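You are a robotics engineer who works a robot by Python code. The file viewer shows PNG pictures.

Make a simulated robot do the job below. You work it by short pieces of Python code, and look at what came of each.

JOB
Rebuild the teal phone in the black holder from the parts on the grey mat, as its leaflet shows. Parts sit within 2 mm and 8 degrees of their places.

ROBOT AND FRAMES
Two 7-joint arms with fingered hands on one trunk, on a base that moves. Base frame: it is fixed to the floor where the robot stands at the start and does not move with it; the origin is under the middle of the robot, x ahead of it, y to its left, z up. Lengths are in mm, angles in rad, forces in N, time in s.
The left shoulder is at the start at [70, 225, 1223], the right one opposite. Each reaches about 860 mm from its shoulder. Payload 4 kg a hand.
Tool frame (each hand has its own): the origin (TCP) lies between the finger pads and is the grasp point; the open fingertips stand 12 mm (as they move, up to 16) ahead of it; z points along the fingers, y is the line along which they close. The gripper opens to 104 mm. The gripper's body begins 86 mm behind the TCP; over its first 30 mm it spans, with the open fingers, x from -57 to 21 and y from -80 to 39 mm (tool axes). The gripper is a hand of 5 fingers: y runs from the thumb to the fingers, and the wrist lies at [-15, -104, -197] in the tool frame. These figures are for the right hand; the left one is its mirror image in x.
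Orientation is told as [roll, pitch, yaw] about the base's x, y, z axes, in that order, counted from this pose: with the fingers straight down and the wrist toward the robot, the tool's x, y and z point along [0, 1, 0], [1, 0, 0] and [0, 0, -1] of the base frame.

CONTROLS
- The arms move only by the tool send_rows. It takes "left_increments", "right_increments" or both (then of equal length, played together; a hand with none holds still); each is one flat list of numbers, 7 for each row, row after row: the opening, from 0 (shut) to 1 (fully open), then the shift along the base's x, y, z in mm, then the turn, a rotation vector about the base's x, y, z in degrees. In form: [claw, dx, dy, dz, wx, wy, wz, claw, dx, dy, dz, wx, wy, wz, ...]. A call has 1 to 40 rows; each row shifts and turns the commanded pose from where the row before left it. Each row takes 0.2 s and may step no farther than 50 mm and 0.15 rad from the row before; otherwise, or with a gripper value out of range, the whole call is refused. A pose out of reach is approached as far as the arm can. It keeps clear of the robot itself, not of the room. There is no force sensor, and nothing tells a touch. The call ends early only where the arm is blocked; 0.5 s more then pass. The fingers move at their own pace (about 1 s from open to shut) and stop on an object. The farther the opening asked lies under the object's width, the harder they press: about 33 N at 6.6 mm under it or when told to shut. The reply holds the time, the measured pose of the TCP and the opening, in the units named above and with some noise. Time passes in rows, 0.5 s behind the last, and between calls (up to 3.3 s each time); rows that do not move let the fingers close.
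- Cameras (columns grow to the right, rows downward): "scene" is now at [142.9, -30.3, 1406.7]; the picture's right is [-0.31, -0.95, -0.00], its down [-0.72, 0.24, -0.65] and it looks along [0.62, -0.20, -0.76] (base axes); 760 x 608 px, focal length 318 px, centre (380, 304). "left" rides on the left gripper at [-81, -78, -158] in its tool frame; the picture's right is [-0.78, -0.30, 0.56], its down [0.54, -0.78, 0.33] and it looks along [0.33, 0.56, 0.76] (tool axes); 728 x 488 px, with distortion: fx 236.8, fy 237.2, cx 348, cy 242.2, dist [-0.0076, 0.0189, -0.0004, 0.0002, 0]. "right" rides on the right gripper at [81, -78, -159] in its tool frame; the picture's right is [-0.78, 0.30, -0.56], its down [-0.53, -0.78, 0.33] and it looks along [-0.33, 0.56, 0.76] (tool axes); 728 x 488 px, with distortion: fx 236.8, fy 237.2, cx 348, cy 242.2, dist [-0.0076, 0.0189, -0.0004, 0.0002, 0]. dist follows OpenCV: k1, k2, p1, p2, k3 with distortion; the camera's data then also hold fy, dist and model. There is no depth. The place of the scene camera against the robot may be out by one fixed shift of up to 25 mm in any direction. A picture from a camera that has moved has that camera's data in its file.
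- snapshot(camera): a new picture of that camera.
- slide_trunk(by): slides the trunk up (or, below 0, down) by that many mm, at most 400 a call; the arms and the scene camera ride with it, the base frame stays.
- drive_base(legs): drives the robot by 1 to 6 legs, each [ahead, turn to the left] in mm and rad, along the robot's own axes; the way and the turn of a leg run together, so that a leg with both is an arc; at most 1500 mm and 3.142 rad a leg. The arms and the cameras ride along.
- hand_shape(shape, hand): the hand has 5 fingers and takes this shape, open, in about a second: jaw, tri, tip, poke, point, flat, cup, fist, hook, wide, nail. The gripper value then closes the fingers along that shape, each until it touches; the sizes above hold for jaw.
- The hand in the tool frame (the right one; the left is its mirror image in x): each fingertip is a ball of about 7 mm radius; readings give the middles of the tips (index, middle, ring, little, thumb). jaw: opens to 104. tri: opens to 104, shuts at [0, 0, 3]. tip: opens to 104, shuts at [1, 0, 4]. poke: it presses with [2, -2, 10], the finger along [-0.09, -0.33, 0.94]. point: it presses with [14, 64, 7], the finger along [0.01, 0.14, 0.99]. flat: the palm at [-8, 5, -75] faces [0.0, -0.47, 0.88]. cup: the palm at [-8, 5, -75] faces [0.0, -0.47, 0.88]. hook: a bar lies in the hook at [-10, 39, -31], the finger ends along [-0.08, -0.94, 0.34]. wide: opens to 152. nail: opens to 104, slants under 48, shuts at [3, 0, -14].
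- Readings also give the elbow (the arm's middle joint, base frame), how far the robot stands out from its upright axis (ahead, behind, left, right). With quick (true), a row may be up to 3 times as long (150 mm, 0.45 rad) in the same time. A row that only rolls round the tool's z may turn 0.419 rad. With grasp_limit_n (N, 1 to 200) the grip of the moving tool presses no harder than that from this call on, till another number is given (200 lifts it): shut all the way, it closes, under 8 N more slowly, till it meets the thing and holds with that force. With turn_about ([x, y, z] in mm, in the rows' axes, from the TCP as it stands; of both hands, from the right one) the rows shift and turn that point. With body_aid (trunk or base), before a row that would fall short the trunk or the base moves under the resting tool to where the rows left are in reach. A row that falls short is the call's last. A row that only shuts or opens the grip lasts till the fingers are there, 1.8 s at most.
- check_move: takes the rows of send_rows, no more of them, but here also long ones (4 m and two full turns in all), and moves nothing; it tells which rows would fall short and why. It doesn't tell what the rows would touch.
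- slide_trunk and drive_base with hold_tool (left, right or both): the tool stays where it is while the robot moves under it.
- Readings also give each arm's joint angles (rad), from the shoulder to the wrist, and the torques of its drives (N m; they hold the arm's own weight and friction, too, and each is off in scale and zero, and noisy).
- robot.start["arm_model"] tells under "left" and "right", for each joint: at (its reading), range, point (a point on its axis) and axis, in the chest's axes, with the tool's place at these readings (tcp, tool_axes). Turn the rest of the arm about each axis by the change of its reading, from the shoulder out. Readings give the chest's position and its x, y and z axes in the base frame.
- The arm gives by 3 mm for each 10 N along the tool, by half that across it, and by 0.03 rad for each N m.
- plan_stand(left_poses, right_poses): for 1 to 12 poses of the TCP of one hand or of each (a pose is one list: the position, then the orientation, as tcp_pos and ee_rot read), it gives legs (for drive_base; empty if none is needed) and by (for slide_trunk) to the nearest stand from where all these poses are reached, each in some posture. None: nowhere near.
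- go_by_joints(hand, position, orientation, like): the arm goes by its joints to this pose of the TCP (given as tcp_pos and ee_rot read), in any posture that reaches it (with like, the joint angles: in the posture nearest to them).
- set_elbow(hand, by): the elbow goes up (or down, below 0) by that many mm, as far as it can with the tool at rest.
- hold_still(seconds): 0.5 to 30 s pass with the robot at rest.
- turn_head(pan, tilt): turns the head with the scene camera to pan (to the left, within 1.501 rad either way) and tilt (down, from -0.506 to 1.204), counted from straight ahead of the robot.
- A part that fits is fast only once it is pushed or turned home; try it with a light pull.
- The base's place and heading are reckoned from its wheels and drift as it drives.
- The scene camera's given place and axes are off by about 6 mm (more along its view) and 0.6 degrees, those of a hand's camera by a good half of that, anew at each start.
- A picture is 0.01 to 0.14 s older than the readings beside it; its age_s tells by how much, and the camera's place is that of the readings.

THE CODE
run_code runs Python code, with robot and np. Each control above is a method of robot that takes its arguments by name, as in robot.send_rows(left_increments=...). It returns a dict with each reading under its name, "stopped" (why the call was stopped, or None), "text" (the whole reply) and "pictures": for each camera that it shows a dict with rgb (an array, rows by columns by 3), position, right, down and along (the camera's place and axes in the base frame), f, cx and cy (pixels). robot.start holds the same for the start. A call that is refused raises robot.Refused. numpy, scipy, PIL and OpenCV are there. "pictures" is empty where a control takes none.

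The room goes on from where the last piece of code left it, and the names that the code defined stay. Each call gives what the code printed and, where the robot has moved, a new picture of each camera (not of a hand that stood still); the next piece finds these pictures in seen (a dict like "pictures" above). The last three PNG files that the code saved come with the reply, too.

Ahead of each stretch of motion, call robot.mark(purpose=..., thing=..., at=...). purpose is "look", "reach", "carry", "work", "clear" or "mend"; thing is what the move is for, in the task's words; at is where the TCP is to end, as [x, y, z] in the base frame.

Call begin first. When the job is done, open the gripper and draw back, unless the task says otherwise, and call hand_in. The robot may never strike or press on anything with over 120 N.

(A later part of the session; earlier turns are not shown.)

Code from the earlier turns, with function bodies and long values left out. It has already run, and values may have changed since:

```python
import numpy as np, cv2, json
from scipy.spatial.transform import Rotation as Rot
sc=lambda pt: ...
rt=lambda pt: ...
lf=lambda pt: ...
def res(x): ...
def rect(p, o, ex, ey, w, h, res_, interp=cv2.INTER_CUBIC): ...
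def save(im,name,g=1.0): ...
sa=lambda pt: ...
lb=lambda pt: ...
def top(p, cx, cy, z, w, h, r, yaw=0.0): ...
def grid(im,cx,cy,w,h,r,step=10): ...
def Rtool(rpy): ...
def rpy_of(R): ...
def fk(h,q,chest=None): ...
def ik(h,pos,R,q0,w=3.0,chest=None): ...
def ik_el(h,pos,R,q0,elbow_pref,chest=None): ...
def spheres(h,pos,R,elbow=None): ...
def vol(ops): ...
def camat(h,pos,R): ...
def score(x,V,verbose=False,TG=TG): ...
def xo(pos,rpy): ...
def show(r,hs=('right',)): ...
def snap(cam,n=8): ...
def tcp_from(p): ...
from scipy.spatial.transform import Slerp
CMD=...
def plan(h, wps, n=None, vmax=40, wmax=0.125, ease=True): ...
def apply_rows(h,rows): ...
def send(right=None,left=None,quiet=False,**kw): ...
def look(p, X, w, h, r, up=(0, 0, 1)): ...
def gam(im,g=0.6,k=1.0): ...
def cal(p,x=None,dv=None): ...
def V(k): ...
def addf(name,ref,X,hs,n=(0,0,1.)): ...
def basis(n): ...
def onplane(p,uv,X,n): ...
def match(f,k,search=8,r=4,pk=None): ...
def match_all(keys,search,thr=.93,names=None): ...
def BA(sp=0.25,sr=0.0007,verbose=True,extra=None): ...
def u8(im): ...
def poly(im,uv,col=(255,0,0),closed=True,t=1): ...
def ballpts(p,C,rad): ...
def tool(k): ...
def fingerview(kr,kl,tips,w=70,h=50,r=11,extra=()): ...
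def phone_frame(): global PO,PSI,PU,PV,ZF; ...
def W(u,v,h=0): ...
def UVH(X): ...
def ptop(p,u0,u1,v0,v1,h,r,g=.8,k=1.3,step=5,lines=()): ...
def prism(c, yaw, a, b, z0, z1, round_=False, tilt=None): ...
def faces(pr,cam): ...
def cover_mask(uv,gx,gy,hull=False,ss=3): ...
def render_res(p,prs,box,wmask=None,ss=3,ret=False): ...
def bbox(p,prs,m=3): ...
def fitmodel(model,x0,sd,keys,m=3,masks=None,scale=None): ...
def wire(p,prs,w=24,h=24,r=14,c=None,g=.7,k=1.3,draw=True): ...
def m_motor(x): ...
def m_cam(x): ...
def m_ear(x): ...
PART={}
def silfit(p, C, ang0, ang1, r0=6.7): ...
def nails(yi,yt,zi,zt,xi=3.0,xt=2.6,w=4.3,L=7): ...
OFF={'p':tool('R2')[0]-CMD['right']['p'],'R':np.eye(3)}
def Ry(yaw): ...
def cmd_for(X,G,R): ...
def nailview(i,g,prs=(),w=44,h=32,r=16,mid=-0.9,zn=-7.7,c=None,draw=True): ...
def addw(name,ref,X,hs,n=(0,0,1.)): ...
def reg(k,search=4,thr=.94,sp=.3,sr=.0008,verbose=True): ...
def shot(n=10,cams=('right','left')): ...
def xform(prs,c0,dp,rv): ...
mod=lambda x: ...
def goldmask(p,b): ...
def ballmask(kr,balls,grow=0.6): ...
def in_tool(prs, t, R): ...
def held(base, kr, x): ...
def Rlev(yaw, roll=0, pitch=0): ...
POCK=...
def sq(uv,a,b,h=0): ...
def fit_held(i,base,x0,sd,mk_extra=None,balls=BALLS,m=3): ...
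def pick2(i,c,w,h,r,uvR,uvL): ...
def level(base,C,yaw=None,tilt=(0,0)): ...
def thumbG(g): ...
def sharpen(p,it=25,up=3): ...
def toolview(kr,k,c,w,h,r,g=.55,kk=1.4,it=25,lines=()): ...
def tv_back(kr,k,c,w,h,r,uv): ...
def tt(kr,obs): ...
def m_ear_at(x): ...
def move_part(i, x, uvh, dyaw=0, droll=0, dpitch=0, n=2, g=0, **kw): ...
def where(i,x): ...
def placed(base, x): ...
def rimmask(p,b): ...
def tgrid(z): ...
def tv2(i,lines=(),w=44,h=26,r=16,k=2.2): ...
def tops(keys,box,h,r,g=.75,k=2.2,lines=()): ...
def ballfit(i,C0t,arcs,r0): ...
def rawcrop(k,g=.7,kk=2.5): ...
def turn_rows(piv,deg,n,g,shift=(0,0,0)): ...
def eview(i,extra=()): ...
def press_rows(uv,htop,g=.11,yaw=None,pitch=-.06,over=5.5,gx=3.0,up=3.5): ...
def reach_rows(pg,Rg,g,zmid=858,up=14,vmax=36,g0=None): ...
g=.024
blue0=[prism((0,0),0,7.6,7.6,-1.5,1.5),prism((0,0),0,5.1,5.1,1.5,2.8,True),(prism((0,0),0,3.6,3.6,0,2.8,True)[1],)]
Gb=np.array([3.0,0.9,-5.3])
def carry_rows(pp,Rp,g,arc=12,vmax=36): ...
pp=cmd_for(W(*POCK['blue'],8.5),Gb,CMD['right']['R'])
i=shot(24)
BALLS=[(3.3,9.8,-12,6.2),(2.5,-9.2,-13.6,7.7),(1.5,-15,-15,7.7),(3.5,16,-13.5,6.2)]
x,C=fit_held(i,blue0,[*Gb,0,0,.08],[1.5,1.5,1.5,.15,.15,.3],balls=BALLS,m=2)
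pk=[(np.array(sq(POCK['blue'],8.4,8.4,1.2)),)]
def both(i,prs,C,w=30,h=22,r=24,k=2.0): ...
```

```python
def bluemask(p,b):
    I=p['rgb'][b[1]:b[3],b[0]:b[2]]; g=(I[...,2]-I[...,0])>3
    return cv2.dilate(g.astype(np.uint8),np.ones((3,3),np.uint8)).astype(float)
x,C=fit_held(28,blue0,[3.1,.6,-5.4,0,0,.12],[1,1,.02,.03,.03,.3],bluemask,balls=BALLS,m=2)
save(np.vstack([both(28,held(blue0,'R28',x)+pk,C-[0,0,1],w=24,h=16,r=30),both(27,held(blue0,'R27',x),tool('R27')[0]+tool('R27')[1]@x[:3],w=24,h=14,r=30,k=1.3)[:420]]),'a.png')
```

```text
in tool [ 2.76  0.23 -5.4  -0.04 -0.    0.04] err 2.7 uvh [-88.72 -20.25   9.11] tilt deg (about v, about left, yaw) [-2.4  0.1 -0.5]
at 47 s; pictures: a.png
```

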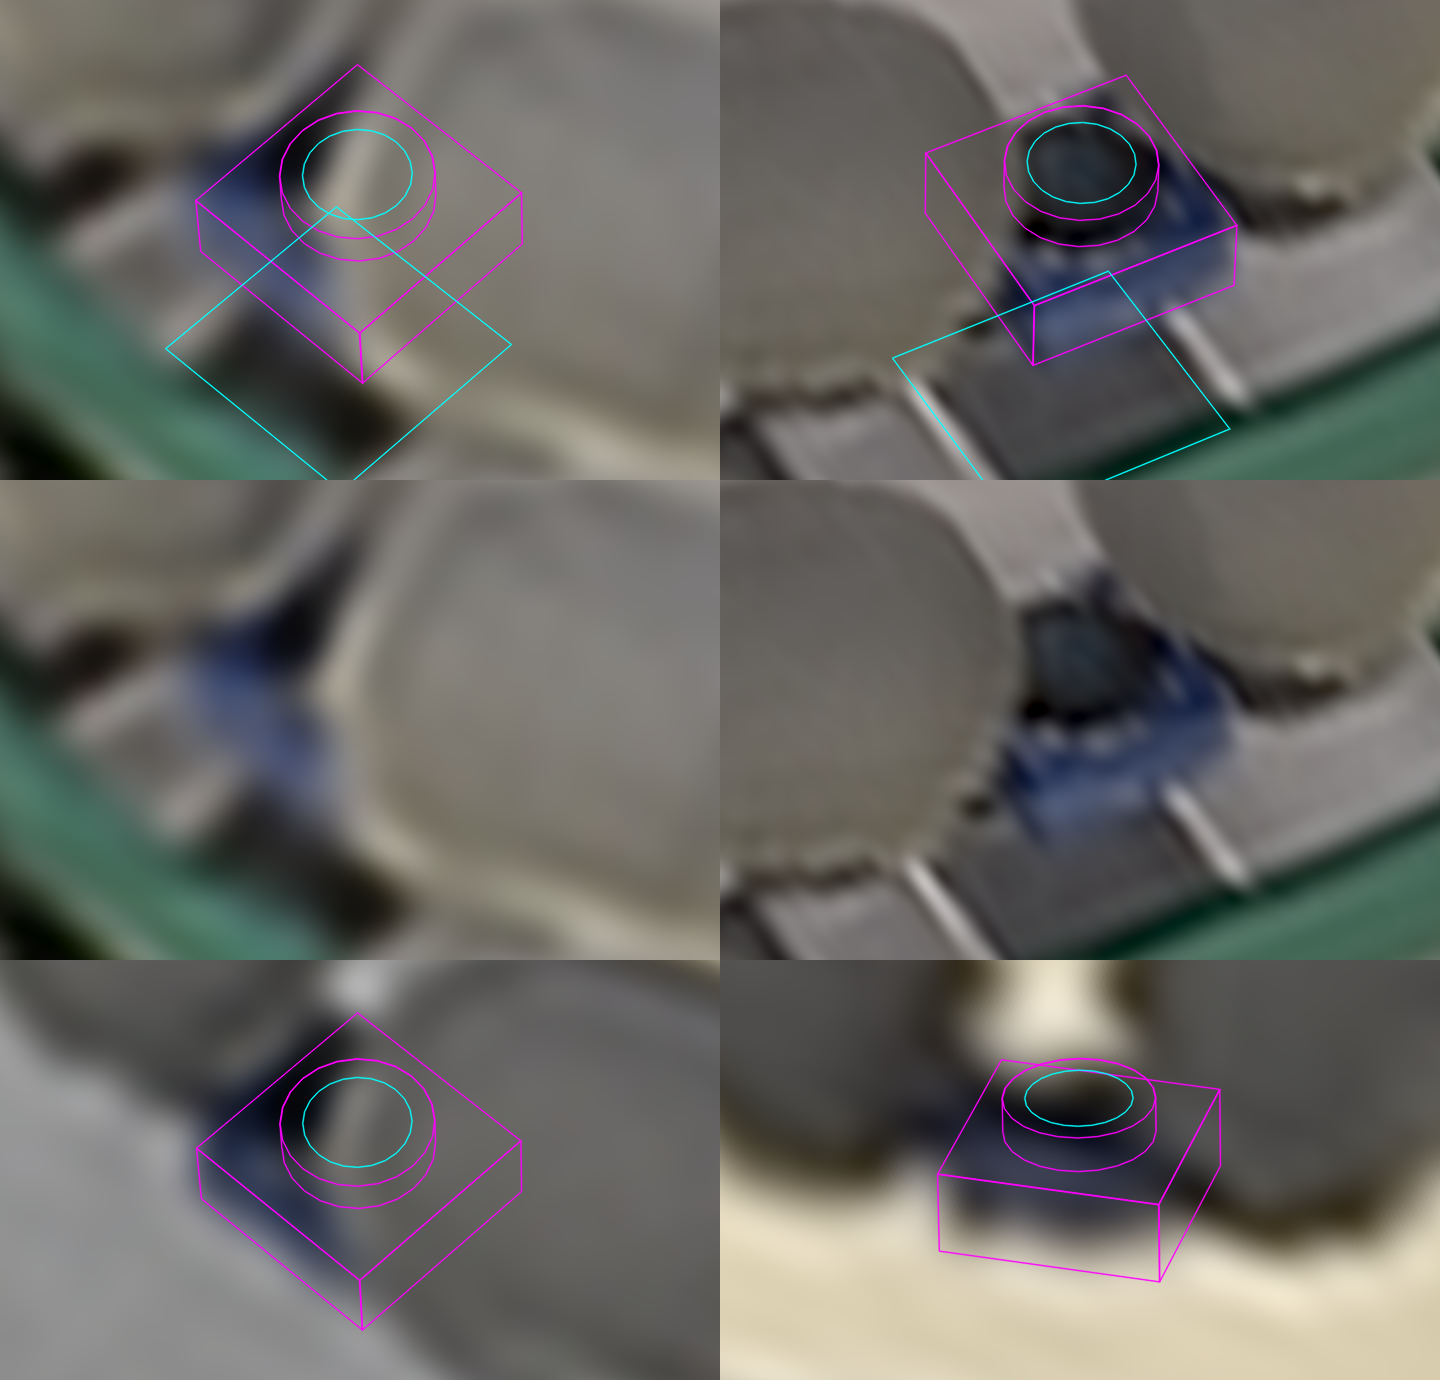

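```python
x=np.array([3.1,.4,-5.75,-.02,0,.05])
r=move_part(28,x,(-88.9,-19.55,3.4),n=3,g=g)
i=shot(24); C=where(i,x)
save(both(i,held(blue0,'R%d'%i,x),C,w=24,h=16,r=30),'a.png')
bl=[(sq(POCK['blue'],7.6,7.6,UVH(C)[2]+1.5),(255,0,255))]
save(tops(['L25','L%d'%i,'R%d'%i],(-99,-78,-29,-9),1.5,22,lines=[(sq(POCK['blue'],8.4,8.4,1.5),(0,255,255))]),'b.png')
```

```text
t 47.5 stopped None
right [425.5, -164.7, 840.0] [-0.002, 0.001, 0.112] gap 4.2 tips [[3.5, 8.7, -14.3], [-9.2, -3.6, -53.1], [-24.6, -5.9, -61.4], [-37.3, -6.4, -65.9], [2.1, -9.9, -15.0]] q [0.323, 0.803, -0.857, 2.238, 0.25, -1.356, 0.955] tq [4.07, 3.79, 5.77, 7.59, -0.39, 0.29, 0.1]
  cmd right [ 424.25 -164.6   838.8 ] [0.     0.     0.1125] 0.024 pics []
R29 19 rms 0.15 dv [-0.26 -0.59  0.89] [-0.4 -0.5 -0.8] [('matFR', [-0.2, 0.8])]
L29 27 rms 0.06 dv [ 0.84  0.06 -0.09] [-0.7  1.2 -1. ] []
shot 29 tool [ 424.25 -165.2   838.86] [-0.0002  0.0005  0.1108] off [-0.01 -0.6   0.06] [-0.2  0.5 -1.7]
part uvh [-88.91 -18.97   3.75] deg [-1.2  0.1 -0.2]
at 48 s; pictures: scene, right, a.png, b.png
```

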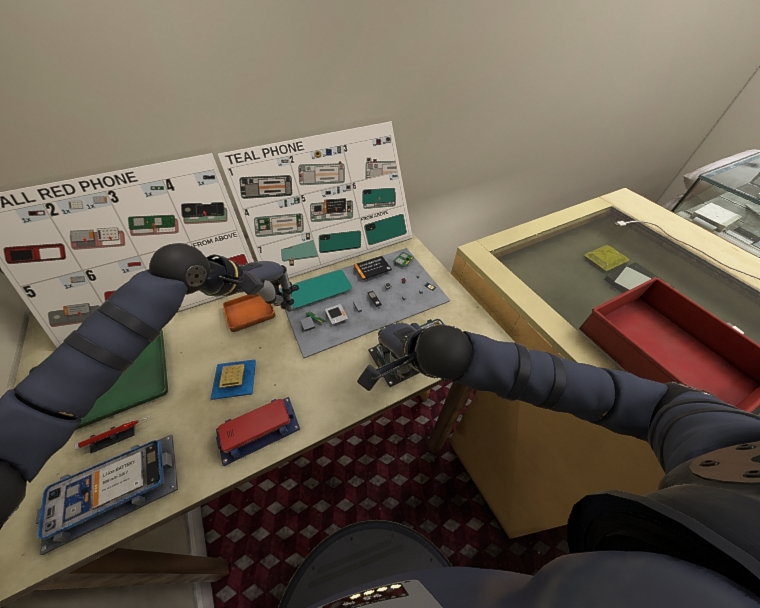

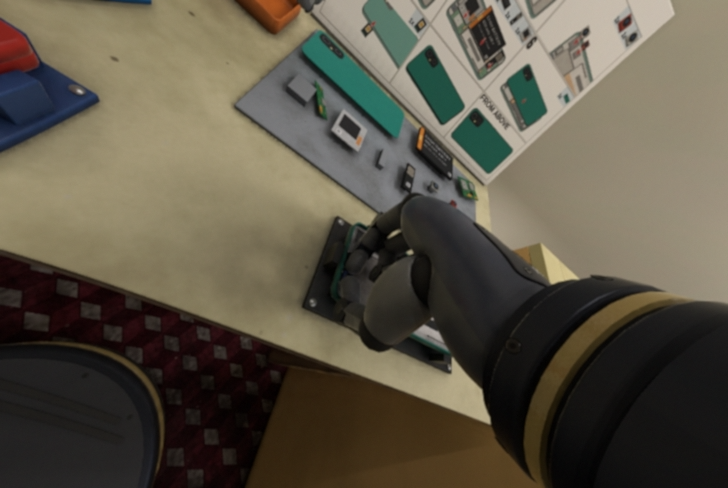

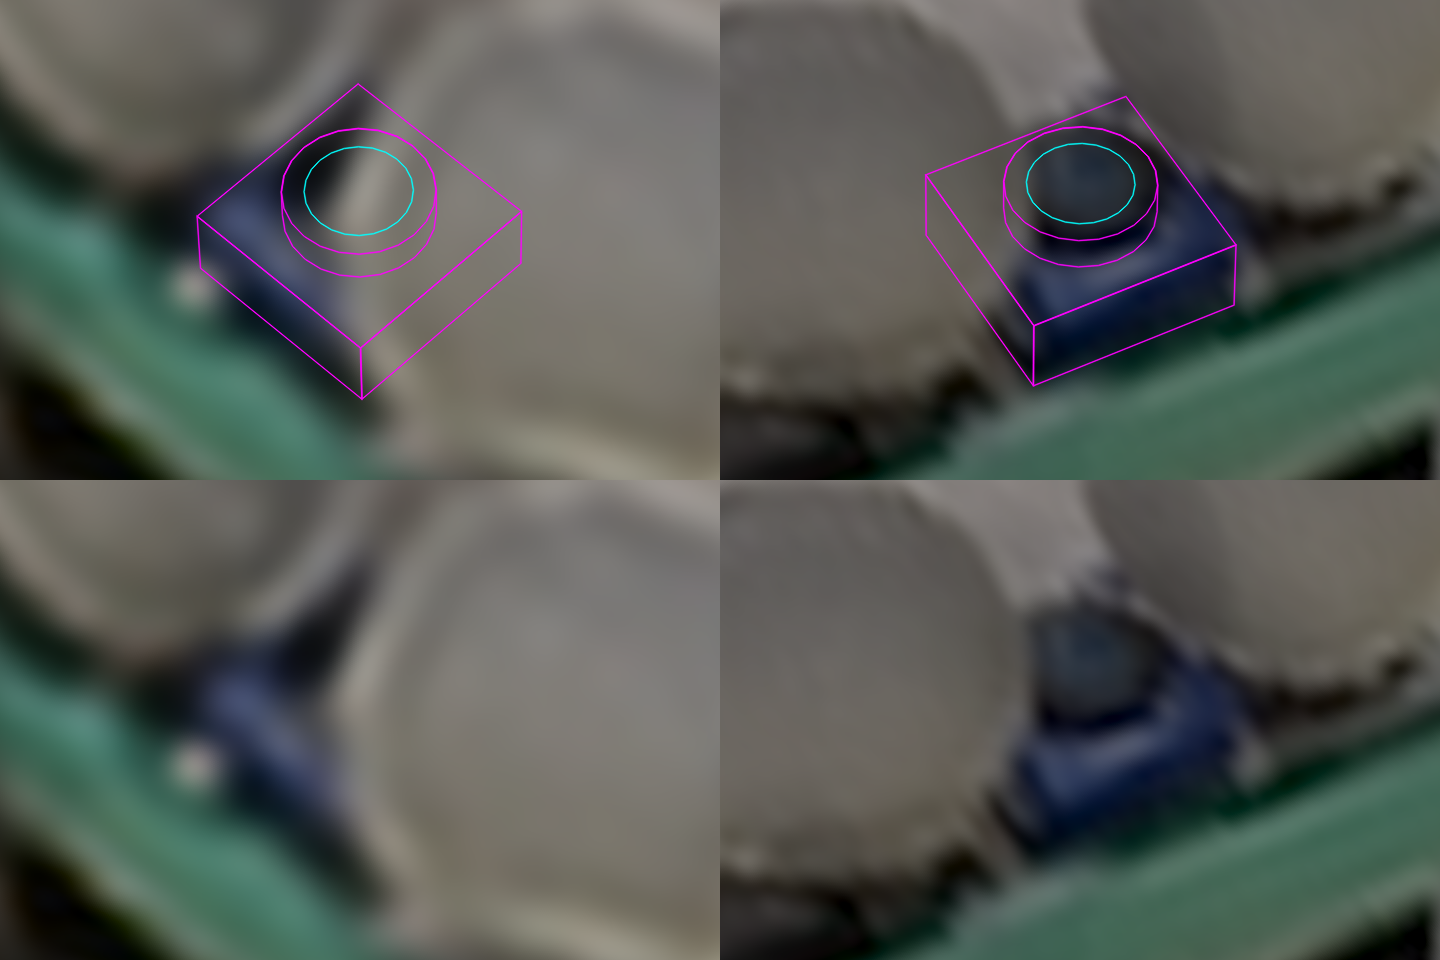

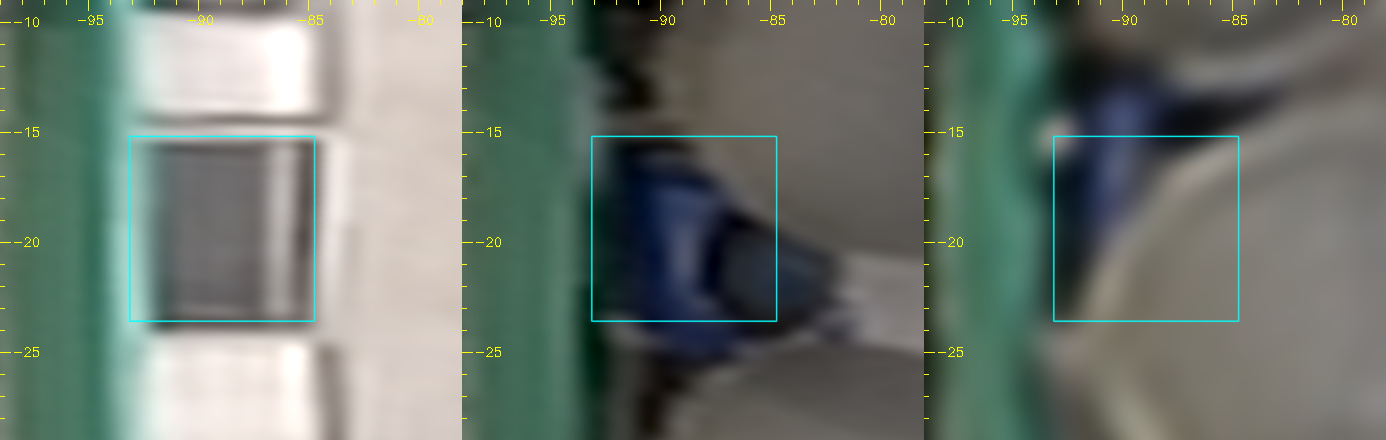

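```python
POCK['blue']=(-88.9,-19.5)
d=-0.5*PV
r=send(right=[[g,d[0],d[1],-.3,0,0,0],[g,0,0,-1.0,0,0,0],[g,0,0,-1.0,0,0,0]])
i=shot(20); C=where(i,x)
save(both(i,level(blue0,W(*POCK['blue'],2.3)),W(*POCK['blue'],2.3),w=24,h=16,r=30),'a.png')
```

```text
t 48.5 stopped None
right [425.7, -164.2, 839.6] [0.0, 0.001, 0.11] gap 4.4 tips [[3.5, 8.7, -14.3], [-9.2, -3.6, -53.1], [-24.6, -5.9, -61.4], [-37.3, -6.4, -65.9], [2.1, -9.9, -15.0]] q [0.319, 0.805, -0.855, 2.238, 0.246, -1.349, 0.955] tq [3.62, 4.83, 5.12, 5.99, -0.05, 0.13, -0.02]
  cmd right [ 423.76 -164.69  836.5 ] [0.     0.     0.1125] 0.024 pics []
R30 18 rms 0.14 dv [-0.42 -0.42  0.39] [-0.5 -1.1 -0.3] [('matFR', [-0.2, 0.6])]
L30 28 rms 0.06 dv [ 0.86  0.09 -0.05] [-0.6  1.3 -1. ] []
shot 30 tool [ 424.34 -165.3   838.36] [ 0.001  -0.0018  0.1109] off [ 0.58 -0.61  1.86] [ 1.2 -1.7 -1.6]
part uvh [-88.79 -18.91   3.25] deg [-1.1 -0.1 -0.2]
at 48 s; pictures: scene, a.png
```

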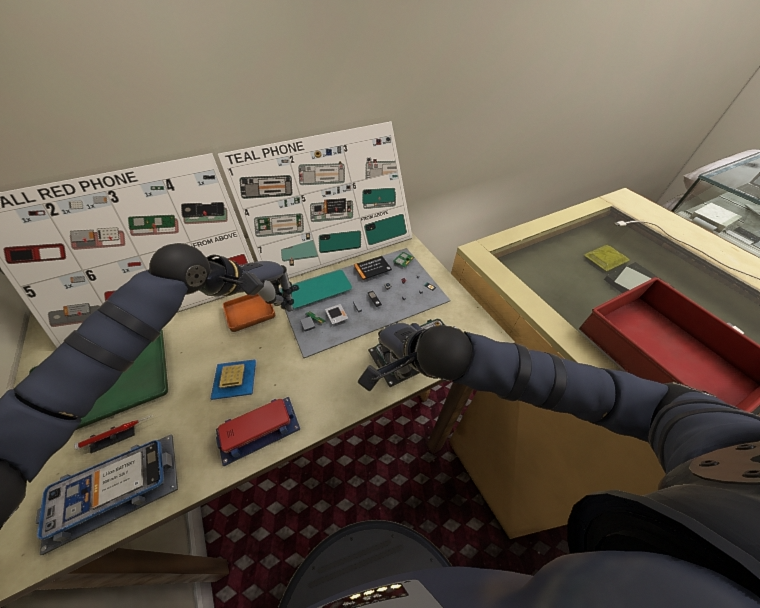

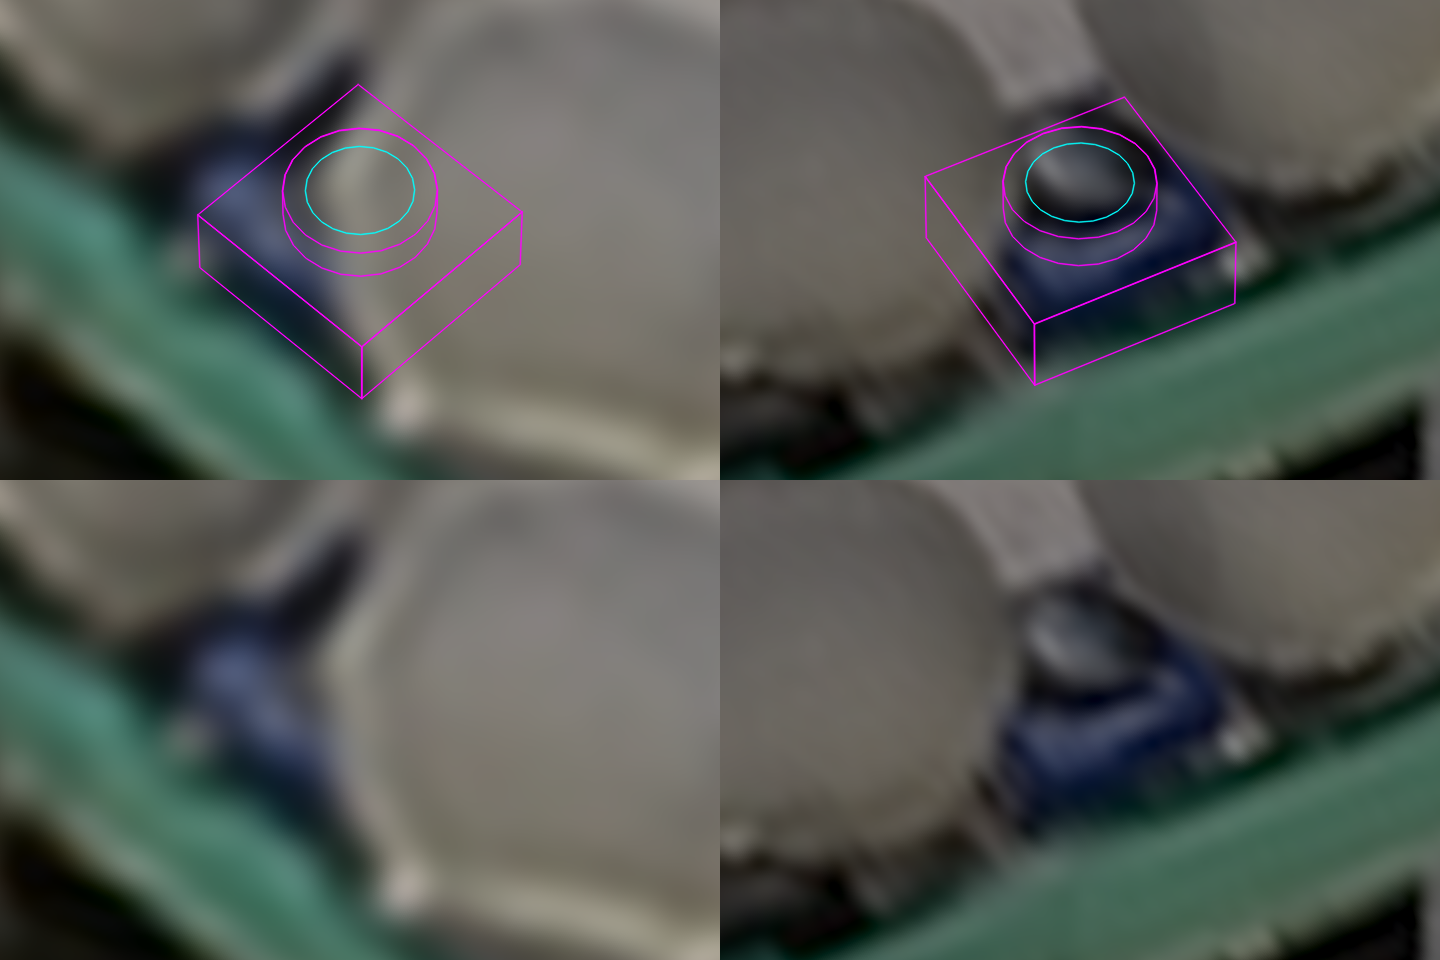

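```python
d=-0.35*PV
r=send(right=[[g,0,0,2.8,0,0,0],[g,d[0],d[1],0,0,0,0]])
i=shot(16); C=where(i,x)
save(both(i,level(blue0,W(*POCK['blue'],UVH(C)[2])),C,w=24,h=16,r=30)[:480],'a.png')
```

```text
t 49.1 stopped None
right [423.2, -166.4, 839.5] [-0.002, 0.002, 0.11] gap 3.8 tips [[3.5, 8.7, -14.3], [-9.2, -3.6, -53.1], [-24.6, -5.9, -61.4], [-37.3, -6.4, -65.9], [2.1, -9.9, -15.0]] q [0.319, 0.805, -0.855, 2.243, 0.248, -1.356, 0.956] tq [3.82, 4.52, 5.37, 8.03, -0.4, 0.09, 0.02]
  cmd right [ 423.42 -164.74  839.3 ] [0.     0.     0.1125] 0.024 pics []
R31 19 rms 0.12 dv [ 0.11 -0.45  0.02] [-0.2 -1.3  0.2] []
L31 28 rms 0.07 dv [ 0.83  0.18 -0.01] [-0.6  1.3 -1. ] []
shot 31 tool [ 422.81 -165.03  839.27] [1.00e-04 1.80e-03 1.11e-01] off [-0.6  -0.28 -0.03] [-0.1  1.8 -1.5]
part uvh [-89.32 -20.35   4.15] deg [-1.1  0.1 -0.2]
at 49 s; pictures: scene, a.png
```

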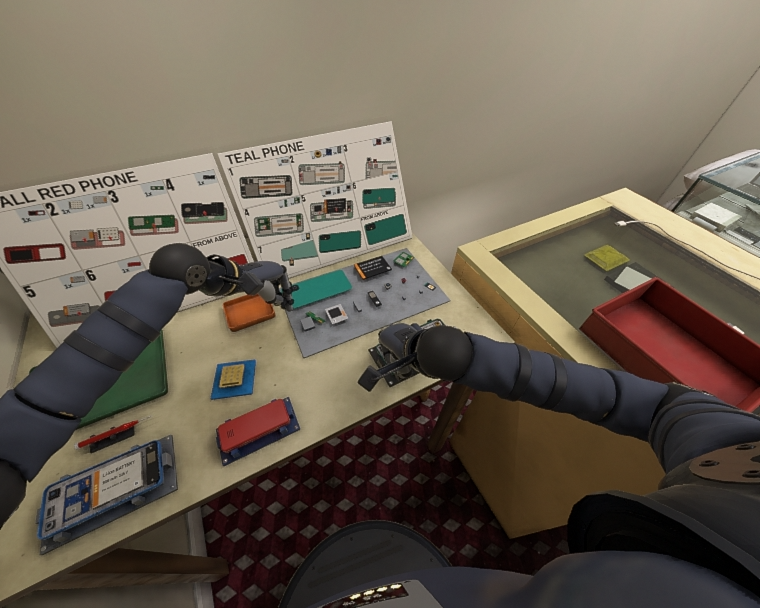

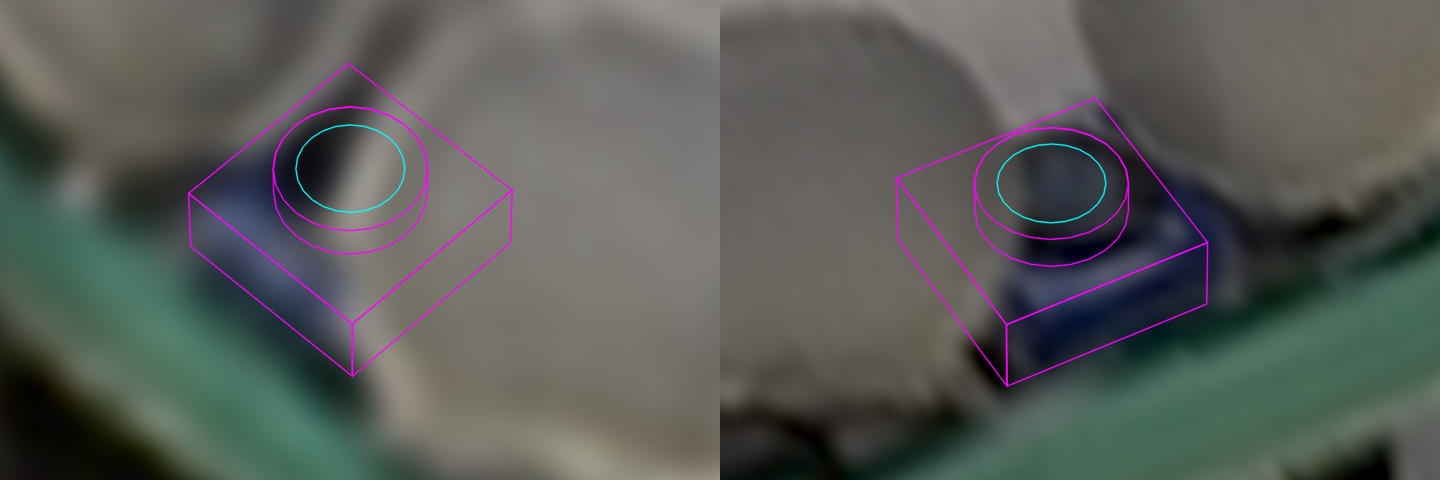

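```python
d=0.2*PV
r=send(right=[[g,d[0],d[1],-.9,0,0,0],[g,0,0,-.7,0,0,0],[g,0,0,-.7,0,0,0]])
i=shot(16); C=where(i,x)
save(both(i,level(blue0,W(*POCK['blue'],2.4)),W(*POCK['blue'],2.4),w=24,h=16,r=30),'a.png')
```

```text
t 49.8 stopped None
right [423.4, -166.4, 839.0] [-0.002, 0.001, 0.112] gap 4.4 tips [[3.5, 8.7, -14.3], [-9.2, -3.6, -53.1], [-24.6, -5.9, -61.4], [-37.3, -6.4, -65.9], [2.1, -9.9, -15.0]] q [0.319, 0.805, -0.855, 2.239, 0.246, -1.353, 0.956] tq [3.23, 4.46, 5.11, 6.51, -0.17, 0.13, -0.03]
  cmd right [ 423.61 -164.71  837.  ] [0.     0.     0.1125] 0.024 pics []
R32 19 rms 0.15 dv [ 0.04 -0.48 -0.11] [-0.3 -1.4  0.4] [('matFR', [-0.2, 0.8])]
L32 28 rms 0.07 dv [ 0.81  0.14 -0.05] [-0.7  1.3 -1.1] []
shot 32 tool [ 423.1  -165.05  838.79] [ 0.0004 -0.0003  0.1114] off [-0.51 -0.34  1.79] [ 0.4 -0.3 -1.2]
part uvh [-89.24 -20.08   3.68] deg [-1.1  0.  -0.2]
at 50 s; pictures: scene, a.png
```

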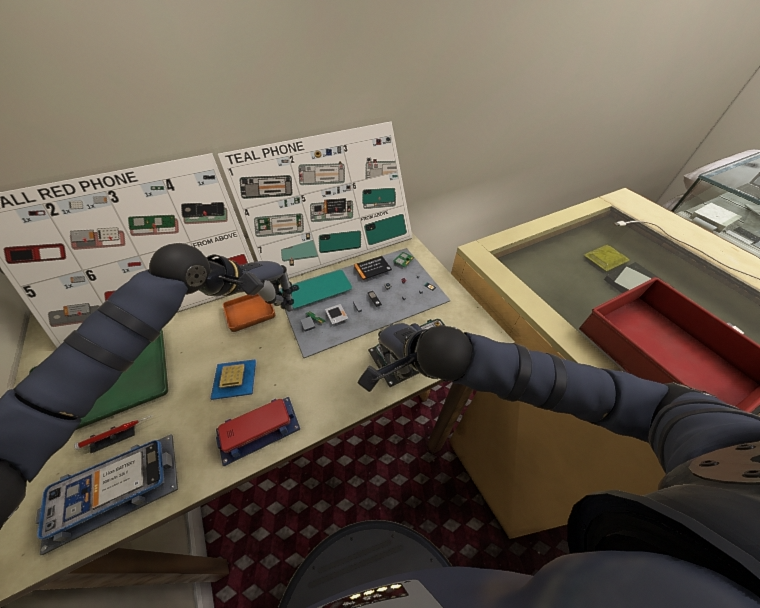

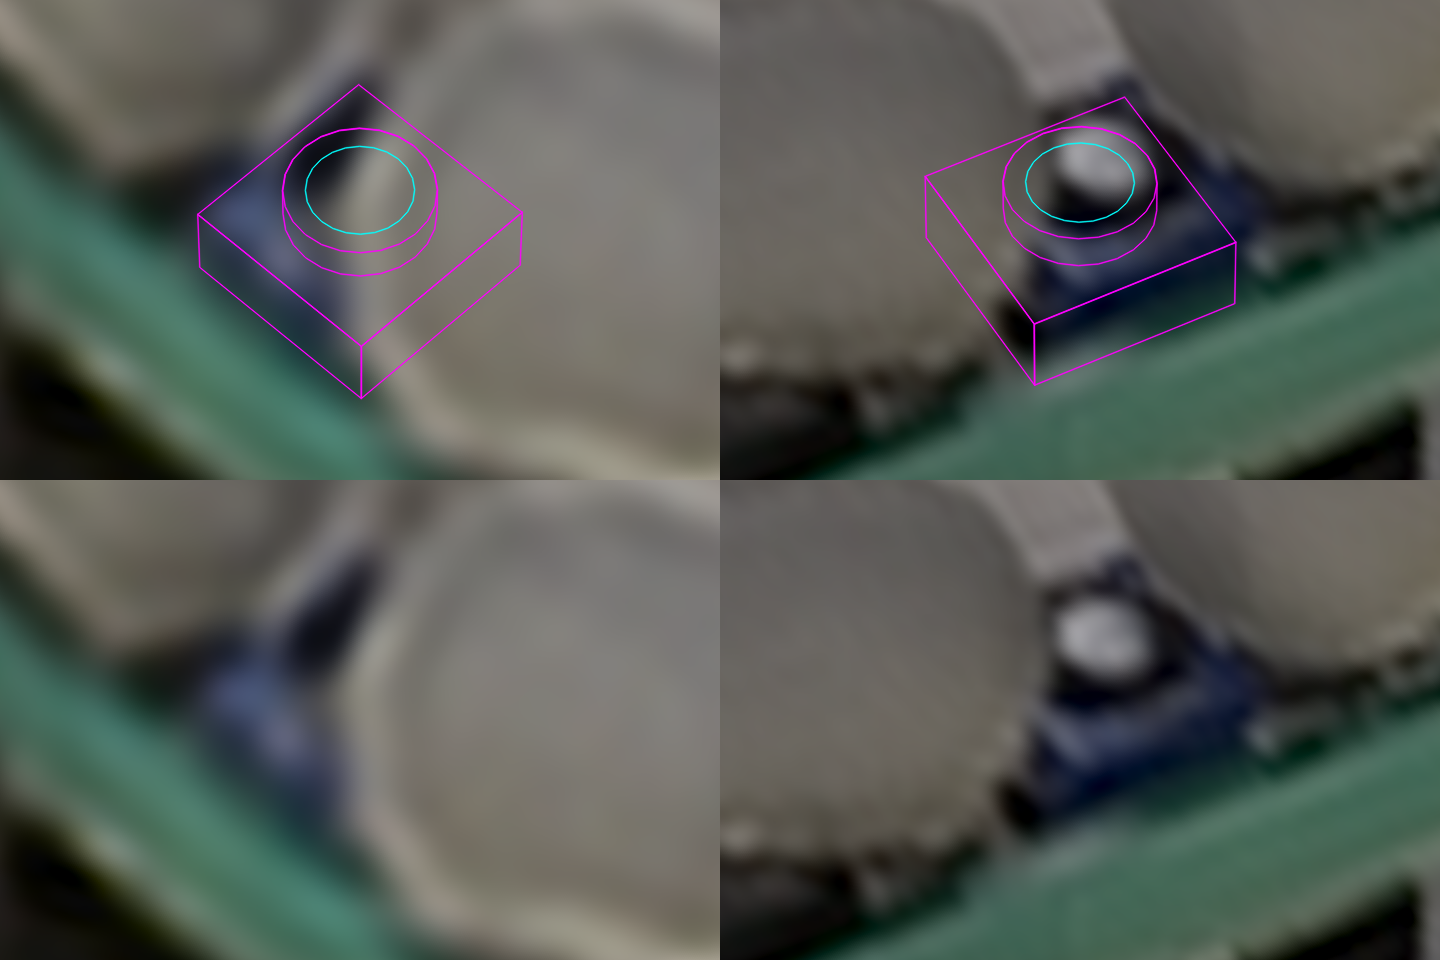

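```python
x=np.array([2.7,.15,-5.2,-.02,0,.05])
d=0.4*PV-0.05*PU
r=send(right=[[g,0,0,1.2,0,0,0],[g,d[0],d[1],0,0,0,0],[g,d[0],d[1],-.1,0,0,0],[g,0,0,-.8,0,0,0]])
i=shot(16); C=where(i,x)
save(both(i,level(blue0,W(*POCK['blue'],2.4)),W(*POCK['blue'],2.4),w=24,h=16,r=30),'a.png')
```

```text
t 50.9 stopped None
right [423.7, -164.7, 839.2] [0.0, 0.001, 0.112] gap 4.4 tips [[3.5, 8.7, -14.3], [-9.2, -3.6, -53.1], [-24.6, -5.9, -61.4], [-37.3, -6.4, -65.9], [2.1, -9.9, -15.0]] q [0.319, 0.805, -0.855, 2.238, 0.248, -1.349, 0.953] tq [3.08, 4.59, 5.51, 5.69, -0.39, 0.13, -0.05]
  cmd right [ 424.39 -164.48  837.3 ] [0.     0.     0.1125] 0.024 pics []
R33 19 rms 0.16 dv [-0.7  -0.29  0.24] [-0.8  0.1 -0.8] [('matFR', [-0.2, 0.8])]
L33 28 rms 0.06 dv [ 0.62 -0.27  0.04] [0.6 0.6 0.9] []
shot 33 tool [ 423.8  -165.19  838.58] [ 0.001  -0.0003  0.1121] off [-0.59 -0.71  1.28] [ 1.  -0.2 -0.5]
part uvh [-88.61 -19.7    2.92] deg [-1.1  0.  -0.2]
at 51 s; pictures: scene, a.png
```

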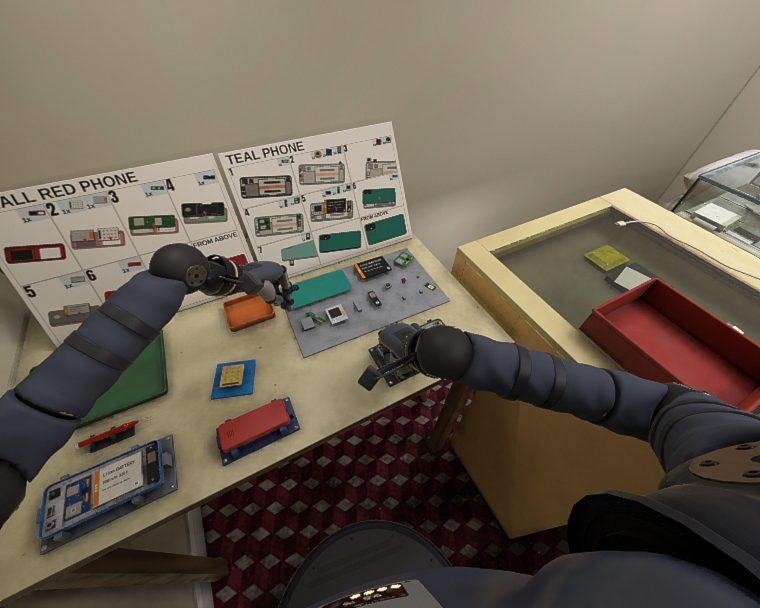

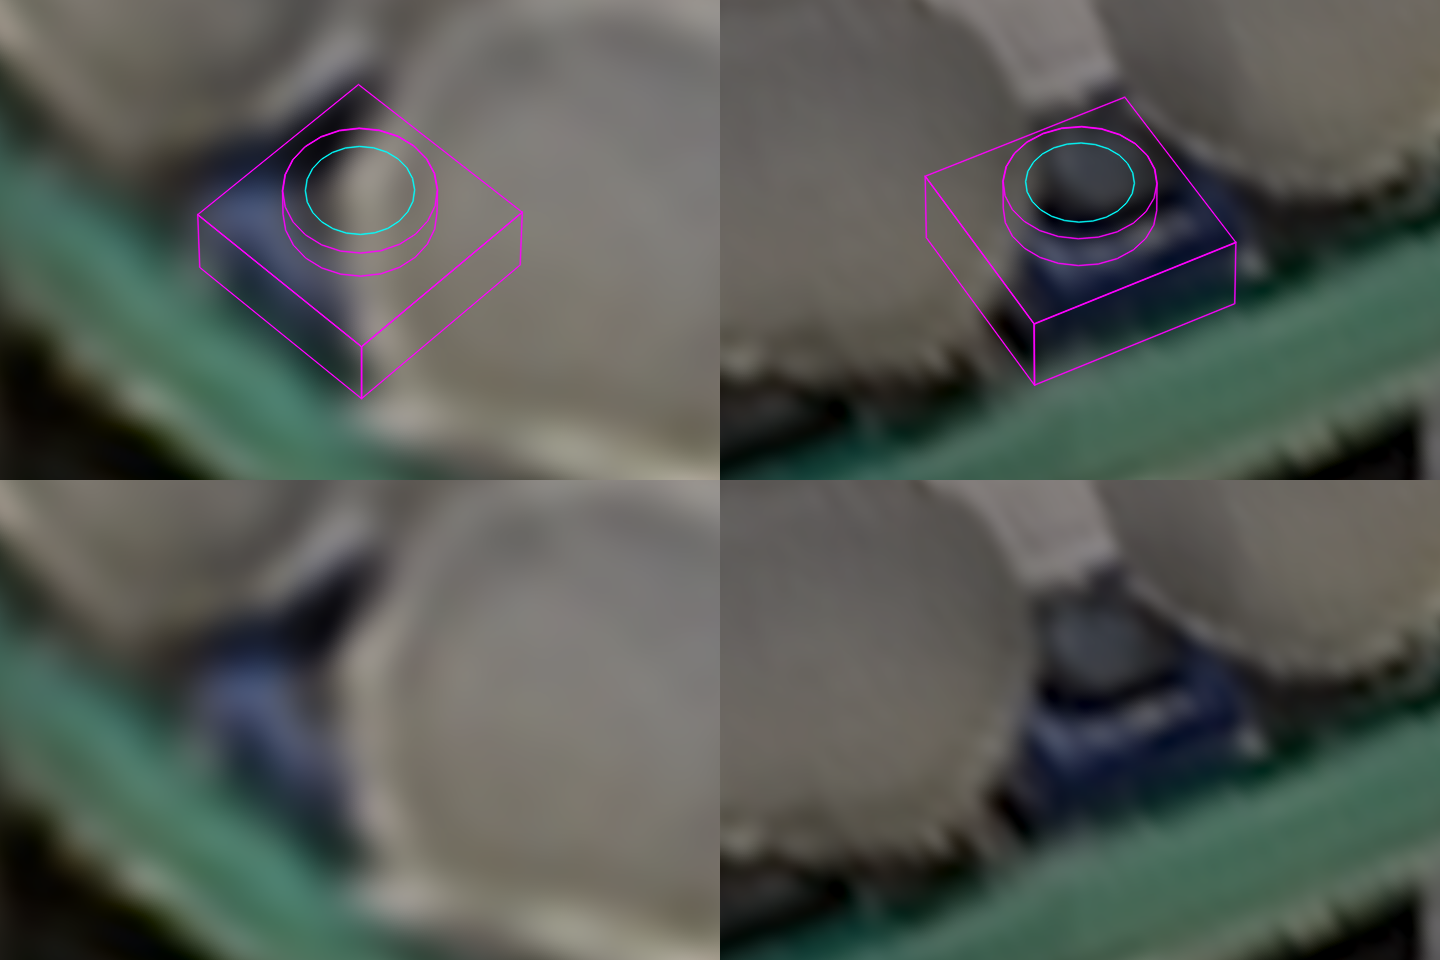

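```python
def rot_rows(piv,rv_deg,n,g,shift=(0,0,0)):
    out=[]; p=np.zeros(3); rv=np.array(rv_deg,float)
    for k in range(1,n+1):
        Q=Rot.from_rotvec(np.radians(rv*k/n)).as_matrix(); q=piv-Q@piv+np.array(shift)*k/n
        out.append([g,*(q-p),*(rv/n)]); p=q
    return out
t,R=tool('R33'); piv=R@x[:3]
r=send(right=rot_rows(piv,-PU*4,3,g,shift=-0.15*PU+0.1*PV+[0,0,.2]))
i=shot(16); C=where(i,x)
save(both(i,level(blue0,W(*POCK['blue'],2.4)),W(*POCK['blue'],2.4),w=24,h=16,r=30),'a.png')
```

```text
t 51.9 stopped None
right [424.0, -164.0, 840.5] [-0.004, 0.068, 0.116] gap 4.0 tips [[3.5, 8.7, -14.3], [-9.2, -3.6, -53.1], [-24.6, -5.9, -61.4], [-37.3, -6.4, -65.9], [3.5, -10.1, -16.2]] q [0.361, 0.785, -0.848, 2.217, 0.333, -1.408, 0.922] tq [3.36, 3.85, 4.24, 5.73, -0.14, 0.02, -0.09]
  cmd right [ 424.1  -164.38  837.53] [-0.0037  0.0697  0.1124] 0.024 pics []
R34 17 rms 0.13 dv [-0.18 -0.98 -0.07] [-0.6 -1.4 -0.4] []
L34 28 rms 0.06 dv [ 0.56 -0.23  0.08] [0.6 0.6 0.8] []
shot 34 tool [ 423.28 -165.17  839.76] [-0.0027  0.0658  0.1133] off [-0.82 -0.79  2.22] [ 1.4 -3.8  0.8]
part uvh [-88.71 -19.86   4.06] deg [-1.1  3.8 -0. ]
at 52 s; pictures: scene, right, a.png
```

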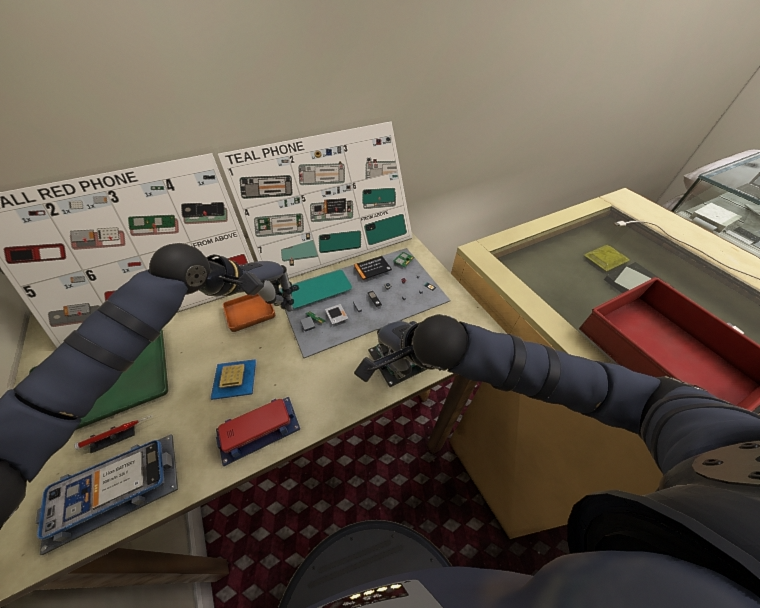

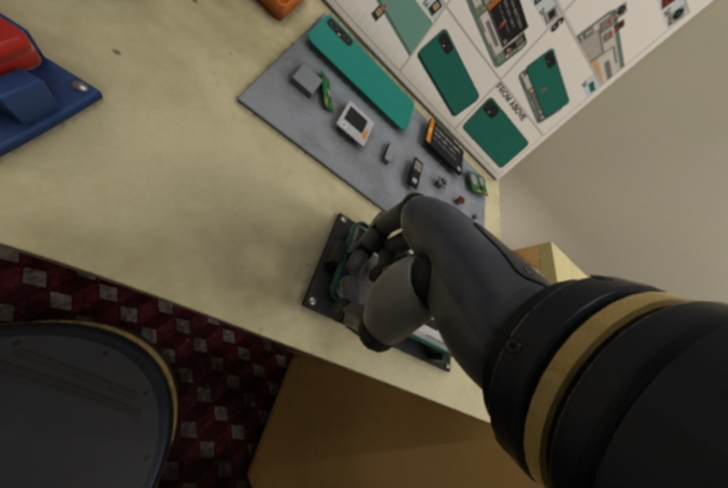

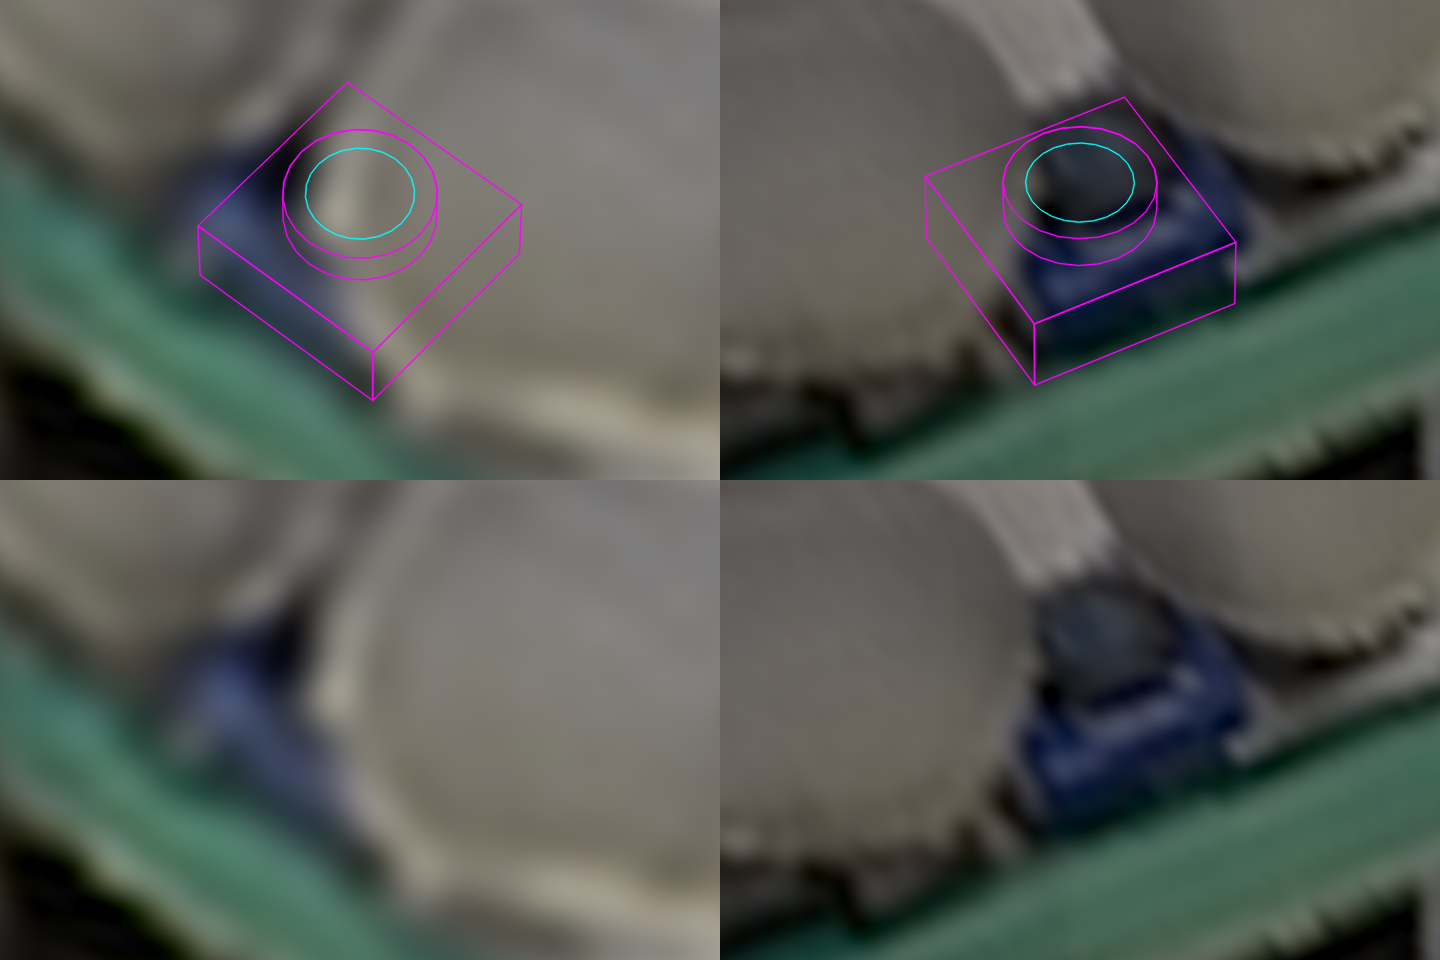

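```python
t,R=tool('R34'); piv=R@x[:3]
r=send(right=rot_rows(piv,PU*7,4,g,shift=-0.05*PU+0.15*PV+[0,0,.2]))
i=shot(16); C=where(i,x)
save(both(i,level(blue0,W(*POCK['blue'],2.4)),W(*POCK['blue'],2.4),w=24,h=16,r=30),'a.png')
```

```text
t 53.0 stopped None
right [425.0, -164.2, 839.6] [-0.001, -0.046, 0.118] gap 3.4 tips [[4.1, 8.1, -12.4], [-9.2, -3.6, -53.1], [-24.6, -5.9, -61.4], [-37.3, -6.4, -65.9], [3.5, -10.1, -16.2]] q [0.288, 0.815, -0.853, 2.253, 0.187, -1.309, 0.97] tq [3.56, 4.34, 5.22, 7.11, -0.38, 0.18, 0.07]
  cmd right [ 424.87 -164.2   837.69] [ 0.0027 -0.0523  0.1125] 0.024 pics []
R35 19 rms 0.09 dv [-0.49 -0.31  0.07] [1.  1.4 0.7] []
L35 29 rms 0.08 dv [ 0.59 -0.32 -0.21] [0.4 0.  1. ] []
shot 35 tool [ 424.56 -165.13  838.52] [ 0.003  -0.0465  0.1158] off [-0.31 -0.93  0.83] [-0.4  5.8  3.4]
part uvh [-88.54 -19.18   2.87] deg [-1.1 -2.6  0. ]
at 53 s; pictures: scene, right, a.png
```

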